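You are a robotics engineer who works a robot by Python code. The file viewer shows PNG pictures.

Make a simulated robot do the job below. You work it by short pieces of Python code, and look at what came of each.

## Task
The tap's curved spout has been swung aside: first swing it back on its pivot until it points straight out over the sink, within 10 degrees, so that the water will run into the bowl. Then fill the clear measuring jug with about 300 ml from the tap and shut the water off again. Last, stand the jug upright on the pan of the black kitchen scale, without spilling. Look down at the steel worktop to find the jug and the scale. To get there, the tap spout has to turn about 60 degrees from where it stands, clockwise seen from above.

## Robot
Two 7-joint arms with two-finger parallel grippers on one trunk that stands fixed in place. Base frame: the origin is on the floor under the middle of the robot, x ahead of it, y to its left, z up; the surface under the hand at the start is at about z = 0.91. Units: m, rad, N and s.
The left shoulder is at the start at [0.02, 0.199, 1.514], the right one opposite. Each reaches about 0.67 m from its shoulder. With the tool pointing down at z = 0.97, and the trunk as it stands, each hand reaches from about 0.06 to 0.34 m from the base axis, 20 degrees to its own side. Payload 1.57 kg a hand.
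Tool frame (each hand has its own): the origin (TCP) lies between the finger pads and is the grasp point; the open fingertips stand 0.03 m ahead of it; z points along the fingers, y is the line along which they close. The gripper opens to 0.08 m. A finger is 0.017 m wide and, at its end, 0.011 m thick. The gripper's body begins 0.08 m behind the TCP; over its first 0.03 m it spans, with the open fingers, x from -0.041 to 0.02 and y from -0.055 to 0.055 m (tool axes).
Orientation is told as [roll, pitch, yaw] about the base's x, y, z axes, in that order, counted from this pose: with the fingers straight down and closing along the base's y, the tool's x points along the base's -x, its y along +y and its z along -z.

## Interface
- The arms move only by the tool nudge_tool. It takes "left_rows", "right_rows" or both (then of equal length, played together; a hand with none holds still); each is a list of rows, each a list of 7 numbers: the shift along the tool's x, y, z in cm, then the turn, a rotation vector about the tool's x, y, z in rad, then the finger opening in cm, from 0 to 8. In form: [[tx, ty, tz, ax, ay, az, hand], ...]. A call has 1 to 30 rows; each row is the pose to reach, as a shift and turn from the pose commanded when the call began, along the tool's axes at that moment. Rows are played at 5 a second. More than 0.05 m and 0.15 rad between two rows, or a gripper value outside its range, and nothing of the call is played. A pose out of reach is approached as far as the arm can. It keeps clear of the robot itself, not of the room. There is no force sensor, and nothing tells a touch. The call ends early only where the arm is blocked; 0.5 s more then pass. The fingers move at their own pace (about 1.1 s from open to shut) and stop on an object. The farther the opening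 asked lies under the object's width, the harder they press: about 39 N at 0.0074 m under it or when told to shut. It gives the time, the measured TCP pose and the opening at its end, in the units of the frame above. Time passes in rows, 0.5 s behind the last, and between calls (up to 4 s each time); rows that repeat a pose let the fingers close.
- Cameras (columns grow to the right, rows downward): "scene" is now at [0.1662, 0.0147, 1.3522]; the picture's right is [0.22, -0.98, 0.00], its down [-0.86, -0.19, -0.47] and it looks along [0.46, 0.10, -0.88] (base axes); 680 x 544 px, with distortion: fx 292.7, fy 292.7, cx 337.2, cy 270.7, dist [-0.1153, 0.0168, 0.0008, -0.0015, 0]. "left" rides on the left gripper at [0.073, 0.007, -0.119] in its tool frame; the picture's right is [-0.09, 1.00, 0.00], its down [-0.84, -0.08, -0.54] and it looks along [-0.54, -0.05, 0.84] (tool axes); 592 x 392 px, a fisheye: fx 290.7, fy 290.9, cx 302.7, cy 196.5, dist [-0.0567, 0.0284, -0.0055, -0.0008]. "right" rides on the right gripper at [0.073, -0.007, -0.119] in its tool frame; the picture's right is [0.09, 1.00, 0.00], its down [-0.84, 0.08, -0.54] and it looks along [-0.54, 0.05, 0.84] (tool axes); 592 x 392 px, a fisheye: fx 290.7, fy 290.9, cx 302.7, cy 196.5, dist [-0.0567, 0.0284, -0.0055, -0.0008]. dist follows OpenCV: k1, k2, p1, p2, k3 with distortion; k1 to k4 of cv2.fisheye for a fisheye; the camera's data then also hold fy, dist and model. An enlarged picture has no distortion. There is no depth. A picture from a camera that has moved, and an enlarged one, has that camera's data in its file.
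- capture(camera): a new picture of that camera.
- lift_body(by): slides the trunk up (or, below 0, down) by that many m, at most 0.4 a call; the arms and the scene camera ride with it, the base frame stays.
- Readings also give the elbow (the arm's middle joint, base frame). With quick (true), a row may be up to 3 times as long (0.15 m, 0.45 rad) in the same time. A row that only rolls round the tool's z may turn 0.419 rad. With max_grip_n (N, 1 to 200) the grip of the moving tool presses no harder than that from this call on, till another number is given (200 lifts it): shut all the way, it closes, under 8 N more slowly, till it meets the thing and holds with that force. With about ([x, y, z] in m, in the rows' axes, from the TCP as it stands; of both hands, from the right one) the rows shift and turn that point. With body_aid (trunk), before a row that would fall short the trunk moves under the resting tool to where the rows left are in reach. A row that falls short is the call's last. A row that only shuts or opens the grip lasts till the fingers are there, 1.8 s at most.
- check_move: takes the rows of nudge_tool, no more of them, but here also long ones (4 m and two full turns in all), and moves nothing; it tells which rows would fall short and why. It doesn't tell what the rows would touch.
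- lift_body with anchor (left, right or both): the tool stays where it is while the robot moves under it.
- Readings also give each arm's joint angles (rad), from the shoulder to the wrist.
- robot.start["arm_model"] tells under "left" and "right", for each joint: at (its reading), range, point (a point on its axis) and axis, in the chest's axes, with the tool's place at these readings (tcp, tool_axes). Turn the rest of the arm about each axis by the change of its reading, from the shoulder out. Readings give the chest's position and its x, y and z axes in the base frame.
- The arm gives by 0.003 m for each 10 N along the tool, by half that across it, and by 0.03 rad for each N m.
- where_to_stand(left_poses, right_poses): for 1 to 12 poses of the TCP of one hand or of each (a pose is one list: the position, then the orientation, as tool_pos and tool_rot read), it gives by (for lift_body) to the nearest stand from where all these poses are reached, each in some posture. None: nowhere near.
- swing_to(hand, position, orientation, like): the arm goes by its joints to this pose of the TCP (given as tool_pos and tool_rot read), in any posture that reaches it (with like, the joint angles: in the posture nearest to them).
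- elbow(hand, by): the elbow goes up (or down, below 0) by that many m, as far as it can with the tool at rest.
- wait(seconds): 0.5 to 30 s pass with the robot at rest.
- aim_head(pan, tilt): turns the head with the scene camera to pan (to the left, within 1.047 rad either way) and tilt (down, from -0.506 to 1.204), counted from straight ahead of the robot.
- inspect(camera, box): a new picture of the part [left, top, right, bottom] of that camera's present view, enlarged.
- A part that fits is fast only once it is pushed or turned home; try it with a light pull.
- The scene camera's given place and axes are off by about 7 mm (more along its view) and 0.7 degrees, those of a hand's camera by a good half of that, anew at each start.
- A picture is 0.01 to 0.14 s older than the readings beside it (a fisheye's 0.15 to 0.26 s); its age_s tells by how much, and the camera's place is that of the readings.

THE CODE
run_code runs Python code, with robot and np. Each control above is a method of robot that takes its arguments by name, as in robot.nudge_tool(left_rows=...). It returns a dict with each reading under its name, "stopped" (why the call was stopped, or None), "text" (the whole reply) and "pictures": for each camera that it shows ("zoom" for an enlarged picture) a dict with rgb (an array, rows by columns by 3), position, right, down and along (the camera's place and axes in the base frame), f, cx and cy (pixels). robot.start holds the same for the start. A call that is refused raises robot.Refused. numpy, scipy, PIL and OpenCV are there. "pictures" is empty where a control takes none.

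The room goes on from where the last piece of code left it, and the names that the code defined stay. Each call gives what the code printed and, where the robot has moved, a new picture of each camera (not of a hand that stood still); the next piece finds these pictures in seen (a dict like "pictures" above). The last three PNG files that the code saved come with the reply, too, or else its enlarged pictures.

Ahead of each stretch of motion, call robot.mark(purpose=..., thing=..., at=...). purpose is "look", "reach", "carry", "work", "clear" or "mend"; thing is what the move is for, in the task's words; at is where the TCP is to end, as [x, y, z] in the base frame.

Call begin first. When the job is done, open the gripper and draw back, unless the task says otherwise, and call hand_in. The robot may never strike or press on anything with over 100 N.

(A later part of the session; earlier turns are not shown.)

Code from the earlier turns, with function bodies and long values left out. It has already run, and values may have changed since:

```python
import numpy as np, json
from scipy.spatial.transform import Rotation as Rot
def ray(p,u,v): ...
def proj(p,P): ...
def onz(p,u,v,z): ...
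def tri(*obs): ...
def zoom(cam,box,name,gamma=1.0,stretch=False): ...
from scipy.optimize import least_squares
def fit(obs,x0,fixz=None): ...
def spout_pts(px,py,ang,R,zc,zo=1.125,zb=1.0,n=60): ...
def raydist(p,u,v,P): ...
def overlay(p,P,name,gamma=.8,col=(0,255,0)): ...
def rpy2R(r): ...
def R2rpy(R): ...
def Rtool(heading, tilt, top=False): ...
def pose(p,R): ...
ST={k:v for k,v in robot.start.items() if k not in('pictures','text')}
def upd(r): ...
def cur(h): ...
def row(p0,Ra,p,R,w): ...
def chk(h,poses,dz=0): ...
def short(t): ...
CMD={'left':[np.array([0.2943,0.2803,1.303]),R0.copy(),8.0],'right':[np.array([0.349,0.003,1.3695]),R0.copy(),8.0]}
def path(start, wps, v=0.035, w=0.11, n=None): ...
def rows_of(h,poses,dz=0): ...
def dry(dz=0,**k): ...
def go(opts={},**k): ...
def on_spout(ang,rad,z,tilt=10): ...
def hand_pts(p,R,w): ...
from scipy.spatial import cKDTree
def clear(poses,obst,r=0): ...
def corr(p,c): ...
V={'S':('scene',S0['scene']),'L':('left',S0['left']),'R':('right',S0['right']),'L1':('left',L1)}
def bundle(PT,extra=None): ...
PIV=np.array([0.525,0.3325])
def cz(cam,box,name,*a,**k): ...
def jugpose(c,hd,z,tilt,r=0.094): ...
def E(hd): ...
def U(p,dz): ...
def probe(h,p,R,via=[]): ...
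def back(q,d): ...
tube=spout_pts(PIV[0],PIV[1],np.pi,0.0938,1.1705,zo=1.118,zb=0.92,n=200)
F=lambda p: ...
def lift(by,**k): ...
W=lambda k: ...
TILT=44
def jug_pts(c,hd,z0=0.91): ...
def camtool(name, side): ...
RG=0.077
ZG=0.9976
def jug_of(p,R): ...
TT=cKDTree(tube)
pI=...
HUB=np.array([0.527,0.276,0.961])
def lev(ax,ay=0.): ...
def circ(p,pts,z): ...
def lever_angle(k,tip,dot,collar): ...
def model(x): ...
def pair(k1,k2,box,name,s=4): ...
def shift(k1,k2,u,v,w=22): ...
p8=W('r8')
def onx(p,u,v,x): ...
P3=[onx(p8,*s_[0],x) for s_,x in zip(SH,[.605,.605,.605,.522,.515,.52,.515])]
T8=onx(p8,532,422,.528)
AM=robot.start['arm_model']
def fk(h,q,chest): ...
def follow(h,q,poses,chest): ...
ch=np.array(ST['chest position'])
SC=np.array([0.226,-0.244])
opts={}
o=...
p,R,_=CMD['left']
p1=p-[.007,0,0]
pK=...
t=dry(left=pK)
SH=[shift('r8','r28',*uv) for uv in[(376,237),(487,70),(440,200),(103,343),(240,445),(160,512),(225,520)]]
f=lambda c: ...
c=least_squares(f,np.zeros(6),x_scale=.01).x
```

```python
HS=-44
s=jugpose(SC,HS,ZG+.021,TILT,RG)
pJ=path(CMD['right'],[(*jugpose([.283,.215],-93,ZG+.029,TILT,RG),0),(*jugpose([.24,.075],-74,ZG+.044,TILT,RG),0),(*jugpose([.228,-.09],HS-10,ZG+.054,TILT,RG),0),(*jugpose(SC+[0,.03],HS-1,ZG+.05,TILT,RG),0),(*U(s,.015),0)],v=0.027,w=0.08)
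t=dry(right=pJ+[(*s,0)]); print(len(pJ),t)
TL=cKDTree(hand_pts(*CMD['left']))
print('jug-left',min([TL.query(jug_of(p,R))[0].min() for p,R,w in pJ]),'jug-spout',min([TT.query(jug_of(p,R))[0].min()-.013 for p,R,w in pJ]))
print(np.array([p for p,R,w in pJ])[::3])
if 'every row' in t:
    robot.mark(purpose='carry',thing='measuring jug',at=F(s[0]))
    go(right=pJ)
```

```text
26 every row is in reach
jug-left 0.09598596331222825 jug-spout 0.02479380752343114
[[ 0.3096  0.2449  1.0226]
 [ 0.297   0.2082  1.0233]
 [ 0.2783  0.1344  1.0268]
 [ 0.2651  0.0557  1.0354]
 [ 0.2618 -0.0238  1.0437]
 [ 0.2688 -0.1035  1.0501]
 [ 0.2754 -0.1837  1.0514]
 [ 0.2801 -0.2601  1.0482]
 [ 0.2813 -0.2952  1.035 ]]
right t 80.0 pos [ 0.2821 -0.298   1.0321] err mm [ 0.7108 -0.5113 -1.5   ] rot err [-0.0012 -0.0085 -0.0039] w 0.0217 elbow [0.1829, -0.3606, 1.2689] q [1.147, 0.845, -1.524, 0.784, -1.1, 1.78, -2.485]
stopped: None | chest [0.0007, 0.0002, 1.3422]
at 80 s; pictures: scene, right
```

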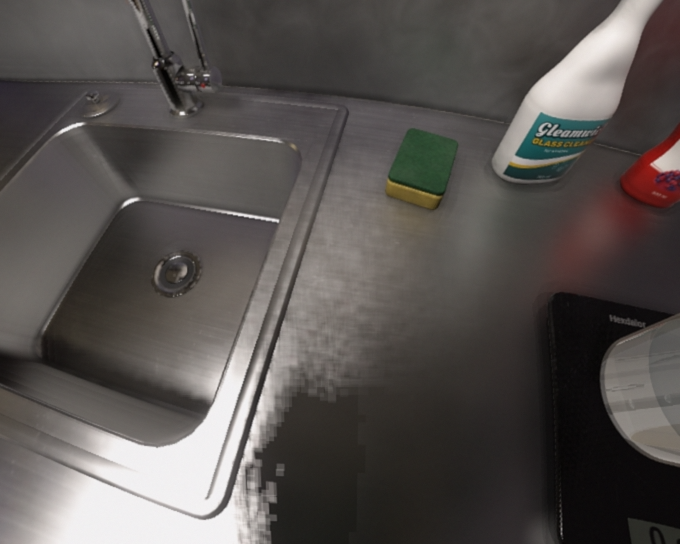

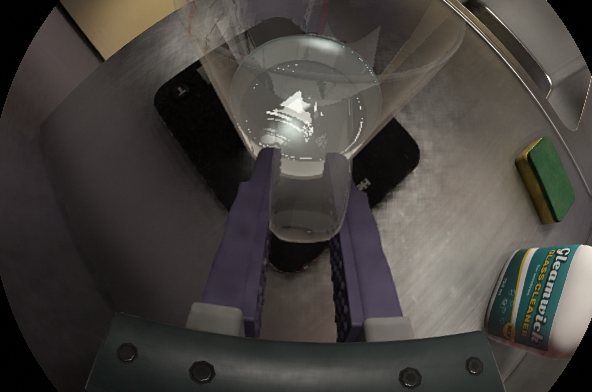

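```python
for c_,k in(('scene','S6'),('right','R6')): V[k]=(c_,seen[c_])
a=cz('right',[140,0,440,290],'r29',0.6)
b=cz('scene',[540,285,680,544],'s16',0.6)
for z in(.925,.93,.935): print(z,[onz(W('R6'),*uv,z)[:2] for uv in[(154,100),(282,16),(420,155),(288,272)]])
print('T',tri((W('R6'),181,91),(W('S'),571.5,498),(W('j2'),51,367)))
```

```text
0.925 [array([ 0.1038, -0.3314]), array([ 0.1014, -0.1668]), array([ 0.311 , -0.1716]), array([ 0.3103, -0.3291])]
0.93 [array([ 0.108 , -0.3312]), array([ 0.1056, -0.1701]), array([ 0.3107, -0.1748]), array([ 0.31  , -0.3289])]
0.935 [array([ 0.1121, -0.331 ]), array([ 0.1098, -0.1735]), array([ 0.3104, -0.178 ]), array([ 0.3097, -0.3287])]
T (array([ 0.1218, -0.3051,  0.9316]), [0.0, 0.0, 0.0])
at 80 s; pictures: r29.png, s16.png
```

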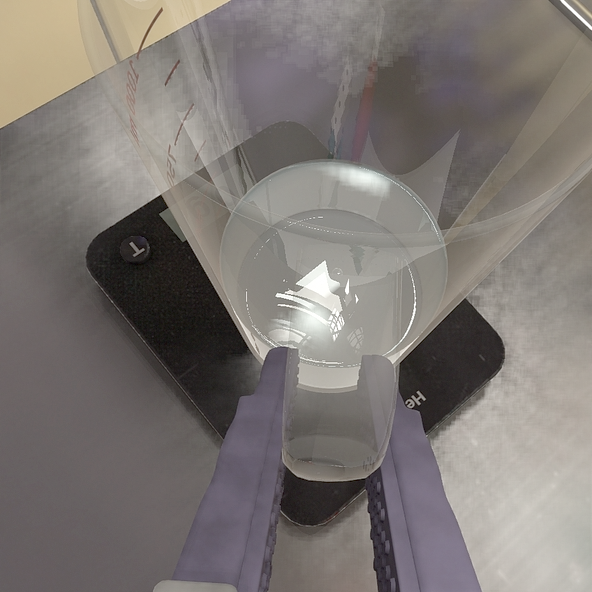

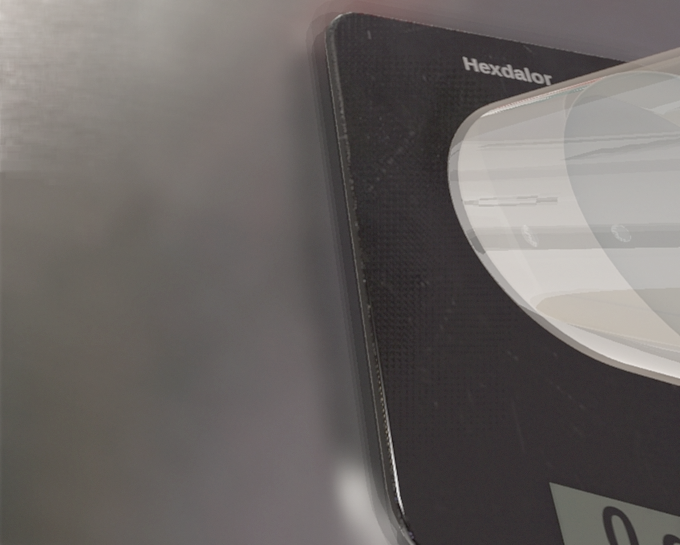

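```python
SC=np.array([0.223,-0.247]); s=jugpose(SC,HS,ZG+.019,TILT,RG)
pL=path(CMD['right'],[(*s,0)],n=4)
t=dry(right=pL); print(t)
if 'every row' in t:
    robot.mark(purpose='carry',thing='measuring jug',at=F(s[0]))
    go(right=pL)
b=cz('scene',[590,470,680,544],'s17',0.6)
```

```text
every row is in reach
right t 81.8 pos [ 0.2775 -0.3001  1.016 ] err mm [-0.8892  0.3887 -0.6   ] rot err [-0.0034 -0.0036 -0.0011] w 0.0217 elbow [0.1844, -0.3499, 1.2608] q [1.11, 0.805, -1.529, 0.702, -1.108, 1.768, -2.541]
stopped: None | chest [0.0007, 0.0002, 1.3422]
at 82 s; pictures: scene, right, s17.png
```

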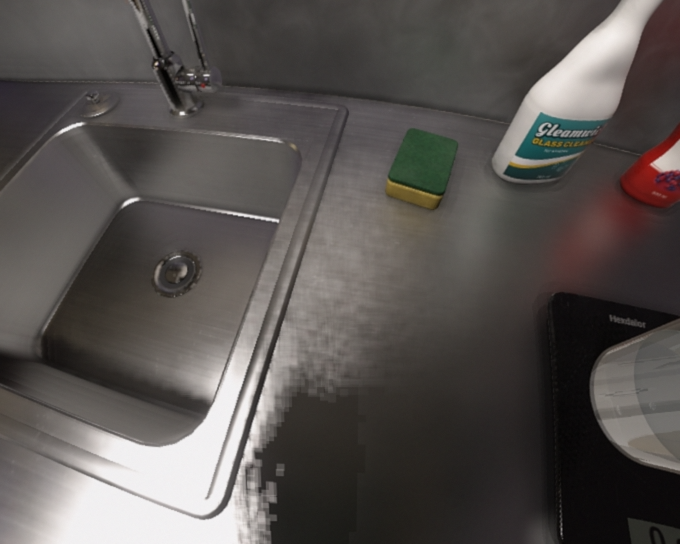

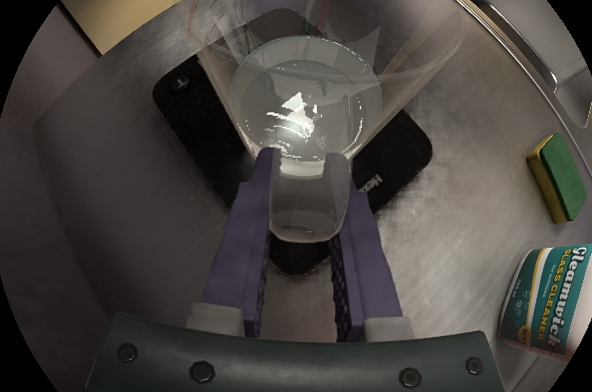

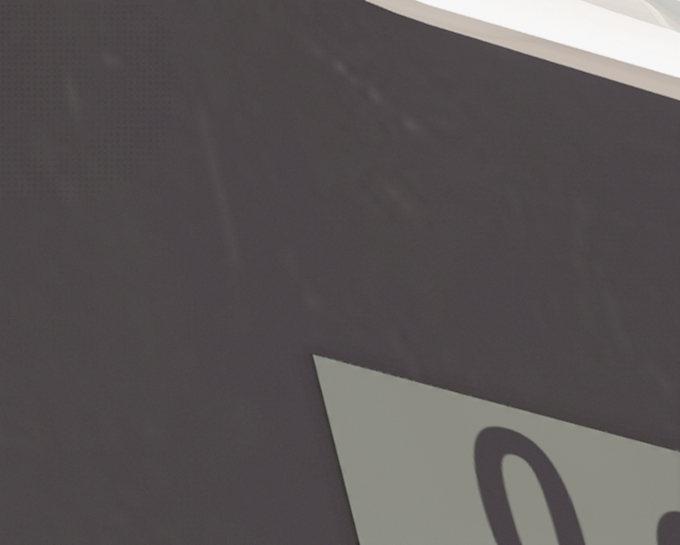

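```python
for c_,k in(('scene','S7'),('right','R7')): V[k]=(c_,seen[c_])
a=cz('right',[335,150,415,230],'r30',0.6)
b=cz('scene',[600,300,660,345],'s18',0.6)
c=cz('right',[195,20,295,120],'r31',0.8,True)
for uv in[(225,90),(200,140),(150,50),(120,150)]: print(shift('r24','r31',*uv,w=18))
```

```text
((225, 90), (222, 100), 0.4)
((200, 140), (202, 142), 0.28)
((150, 50), (147, 65), 0.89)
((120, 150), (122, 153), 0.78)
at 82 s; pictures: r30.png, s18.png, r31.png
```

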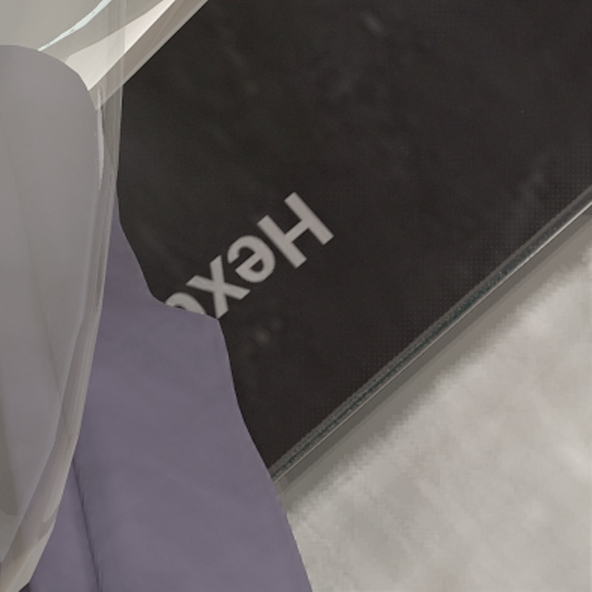

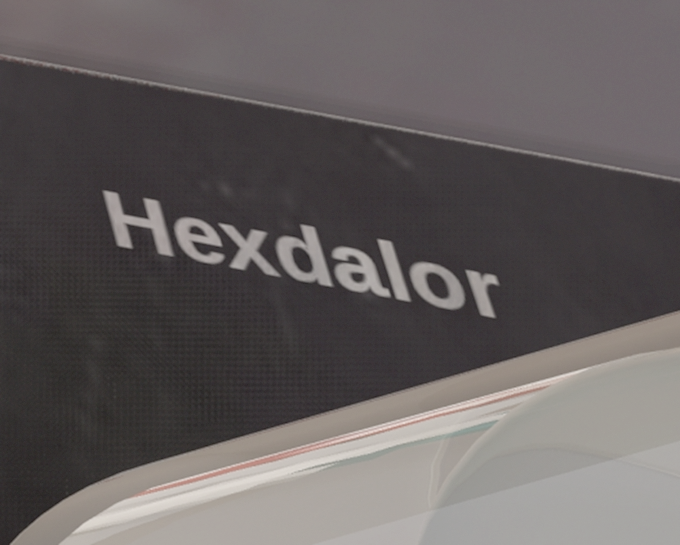

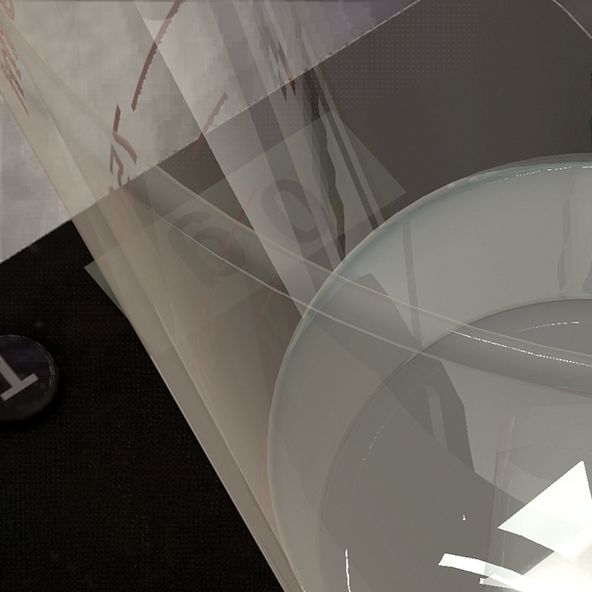

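```python
for a_,b_ in(((103,192),(334,236)),((117,246),(295,193)),((158,201),(297,268))): print('logo',tri((W('s18'),*a_),(W('r30'),*b_)))
print('display corner',tri((W('s17'),314,355),(W('r31'),405,190)),tri((W('s17'),314,355),(W('s4'),281,370),(W('j2'),159,332)))
a=cz('scene',[570,330,680,490],'s19',0.7)
b=cz('right',[225,70,375,200],'r32',0.8)
```

```text
logo (array([ 0.2993, -0.2297,  0.9293]), [0.0009, 0.0009])
logo (array([ 0.2928, -0.2297,  0.9293]), [0.001, 0.001])
logo (array([ 0.2994, -0.2356,  0.9293]), [0.001, 0.001])
display corner (array([ 0.1327, -0.2201,  0.9305]), [0.0012, 0.0012]) (array([ 0.1276, -0.2113,  0.9405]), [0.0075, 0.0076, 0.0145])
at 82 s; pictures: s19.png, r32.png
```

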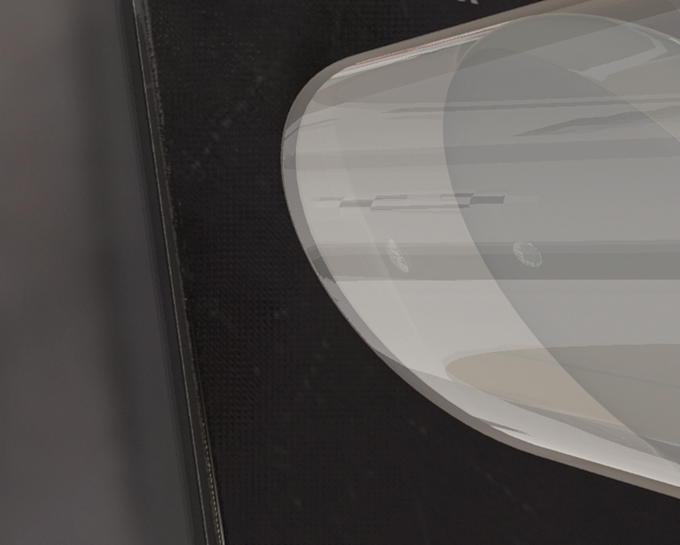

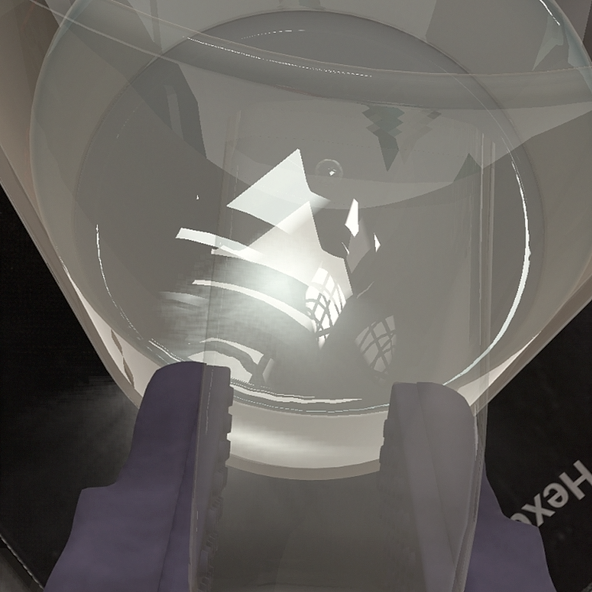

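```python
s2=U(s,-.0025)
e1=back(s2,.022); e2=jugpose(SC,HS,s2[0][2]+.085,36,RG+.034); e3=jugpose(SC,HS-2,s2[0][2]+.15,26,RG+.05)
pR=path([*s2,5.0],[(*U(e1,.008),5.0),(*e2,5.5),(*e3,6.0)],v=0.028,w=.08)
JP=jug_pts(SC,HS,0.929)
print(len(pR),clear(pR,JP))
o=follow('right',ST['right_joint angles'],pR,ch); print('wrist y',min(a[1][5][1] for a in o),'wrist x',max(a[1][5][0] for a in o),'elbow y',min(a[1][3][1] for a in o))
pLf=path(CMD['left'],[(np.array([.395,.19,1.20]),Rtool(25,30),6.0)],n=len(pR))
print(clear(pLf,tube,.012))
print(dry(right=[(*s2,0),(*s2,5)]+pR,left=[tuple(CMD['left'])]*2+pLf))
```

```text
8 [0.0062 0.0136 0.0145 0.0155 0.024  0.0456 0.0667 0.0743]
wrist y -0.4140596562561703 wrist x 0.3967457314116893 elbow y -0.3974135977640265
[0.0441 0.0478 0.0527 0.0592 0.0675 0.0774 0.0874 0.0912]
every row is in reach
at 82 s; pictures: scene
```

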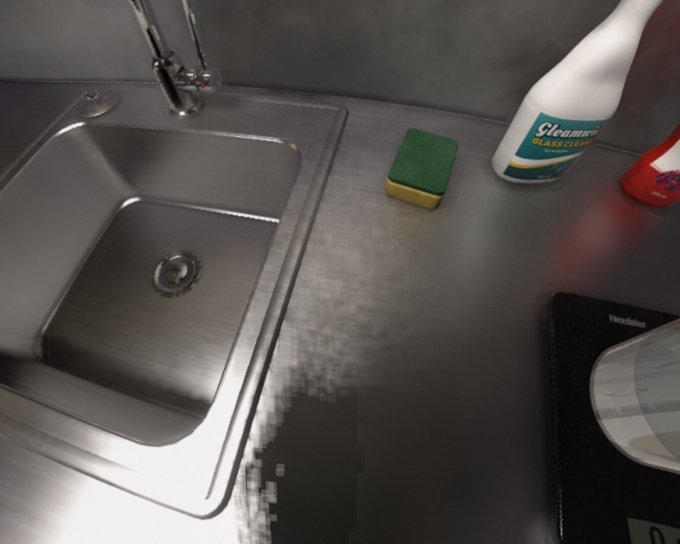

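```python
robot.mark(purpose='clear',thing='measuring jug',at=F(e3[0]))
go(right=[(*s2,0),(*s2,5)]+pR,left=[tuple(CMD['left'])]*2+pLf)
a=cz('right',[150,0,450,230],'r33',0.6)
b=cz('scene',[540,285,680,544],'s20',0.6)
c=cz('left',[190,0,560,330],'l13',0.8)
```

```text
right t 85.5 pos [ 0.31   -0.3384  1.1649] err mm [-1.2216 -0.0438  0.8   ] rot err [ 0.0007 -0.0018 -0.004 ] w 0.0597 elbow [0.1548, -0.4001, 1.3435] q [1.63, 1.1, -1.593, 1.201, -1.185, 1.88, -2.169]
left t 85.5 pos [0.3953 0.1887 1.1992] err mm [ 0.3 -1.3 -0.8] rot err [-0.0018 -0.0002  0.0027] w 0.0593 elbow [0.215, 0.3456, 1.3326] q [1.506, 0.747, -1.302, 2.028, 1.089, -1.834, 1.587]
stopped: None | chest [-0.0006, -0.0013, 1.3357]
at 86 s; pictures: scene, right, left, r33.png, s20.png, l13.png
```

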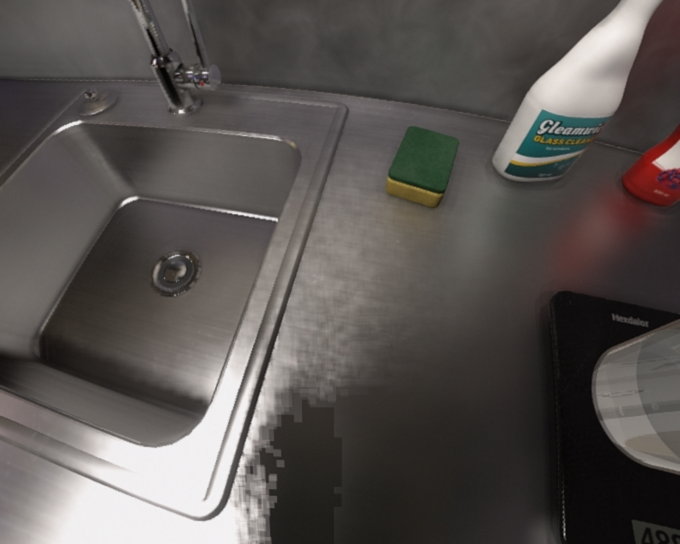

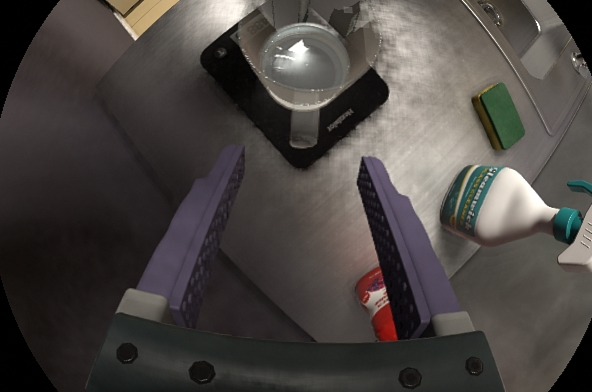

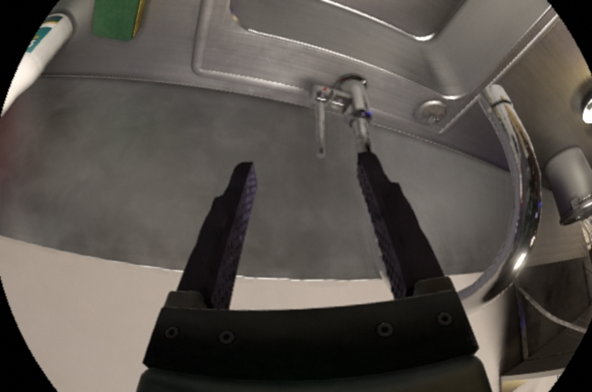

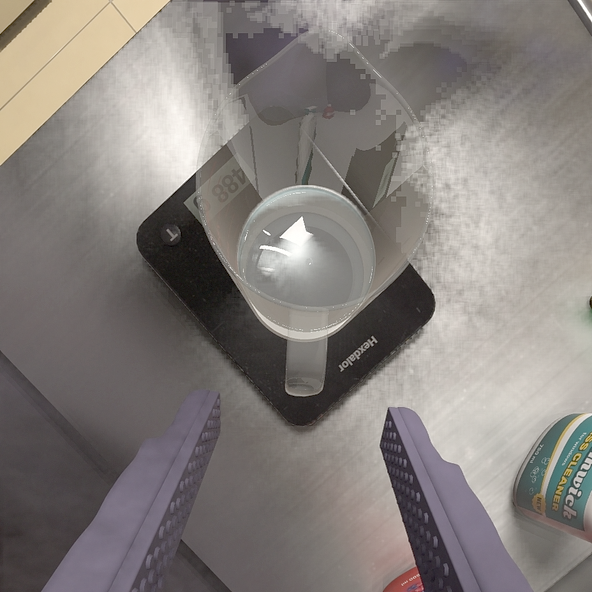

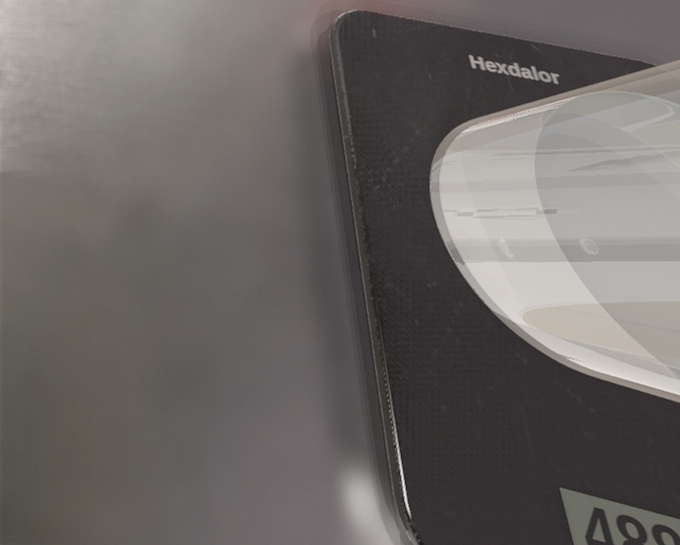

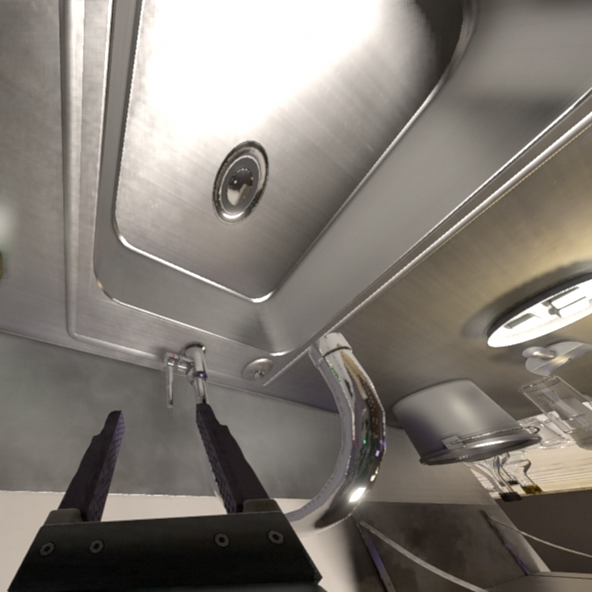

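```python
V['L9']=('left',seen['left'])
a=cz('left',[440,30,570,290],'l14',0.8)
overlay(a,spout_pts(PIV[0],PIV[1],np.pi,0.0938,1.1705,zo=1.118),'l14.png')
P=onz(W('L9'),497,100,1.132); print('outlet',P,'angle',np.degrees(np.arctan2(P[1]-PIV[1],P[0]-PIV[0]))%360)
b=cz('right',[205,15,275,75],'r34',0.6)
```

```text
outlet [0.3322 0.3227 1.132 ] angle 182.91181268251472
at 86 s; pictures: l14.png, r34.png
```

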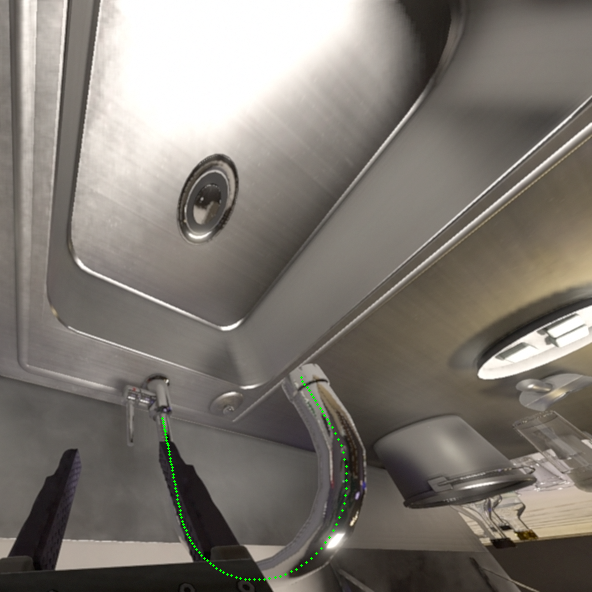

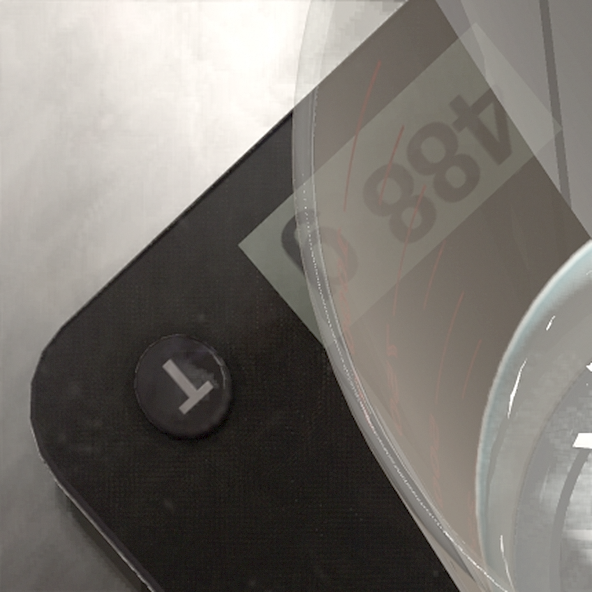

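Request:
hand_in()

```text
Handed in.
```

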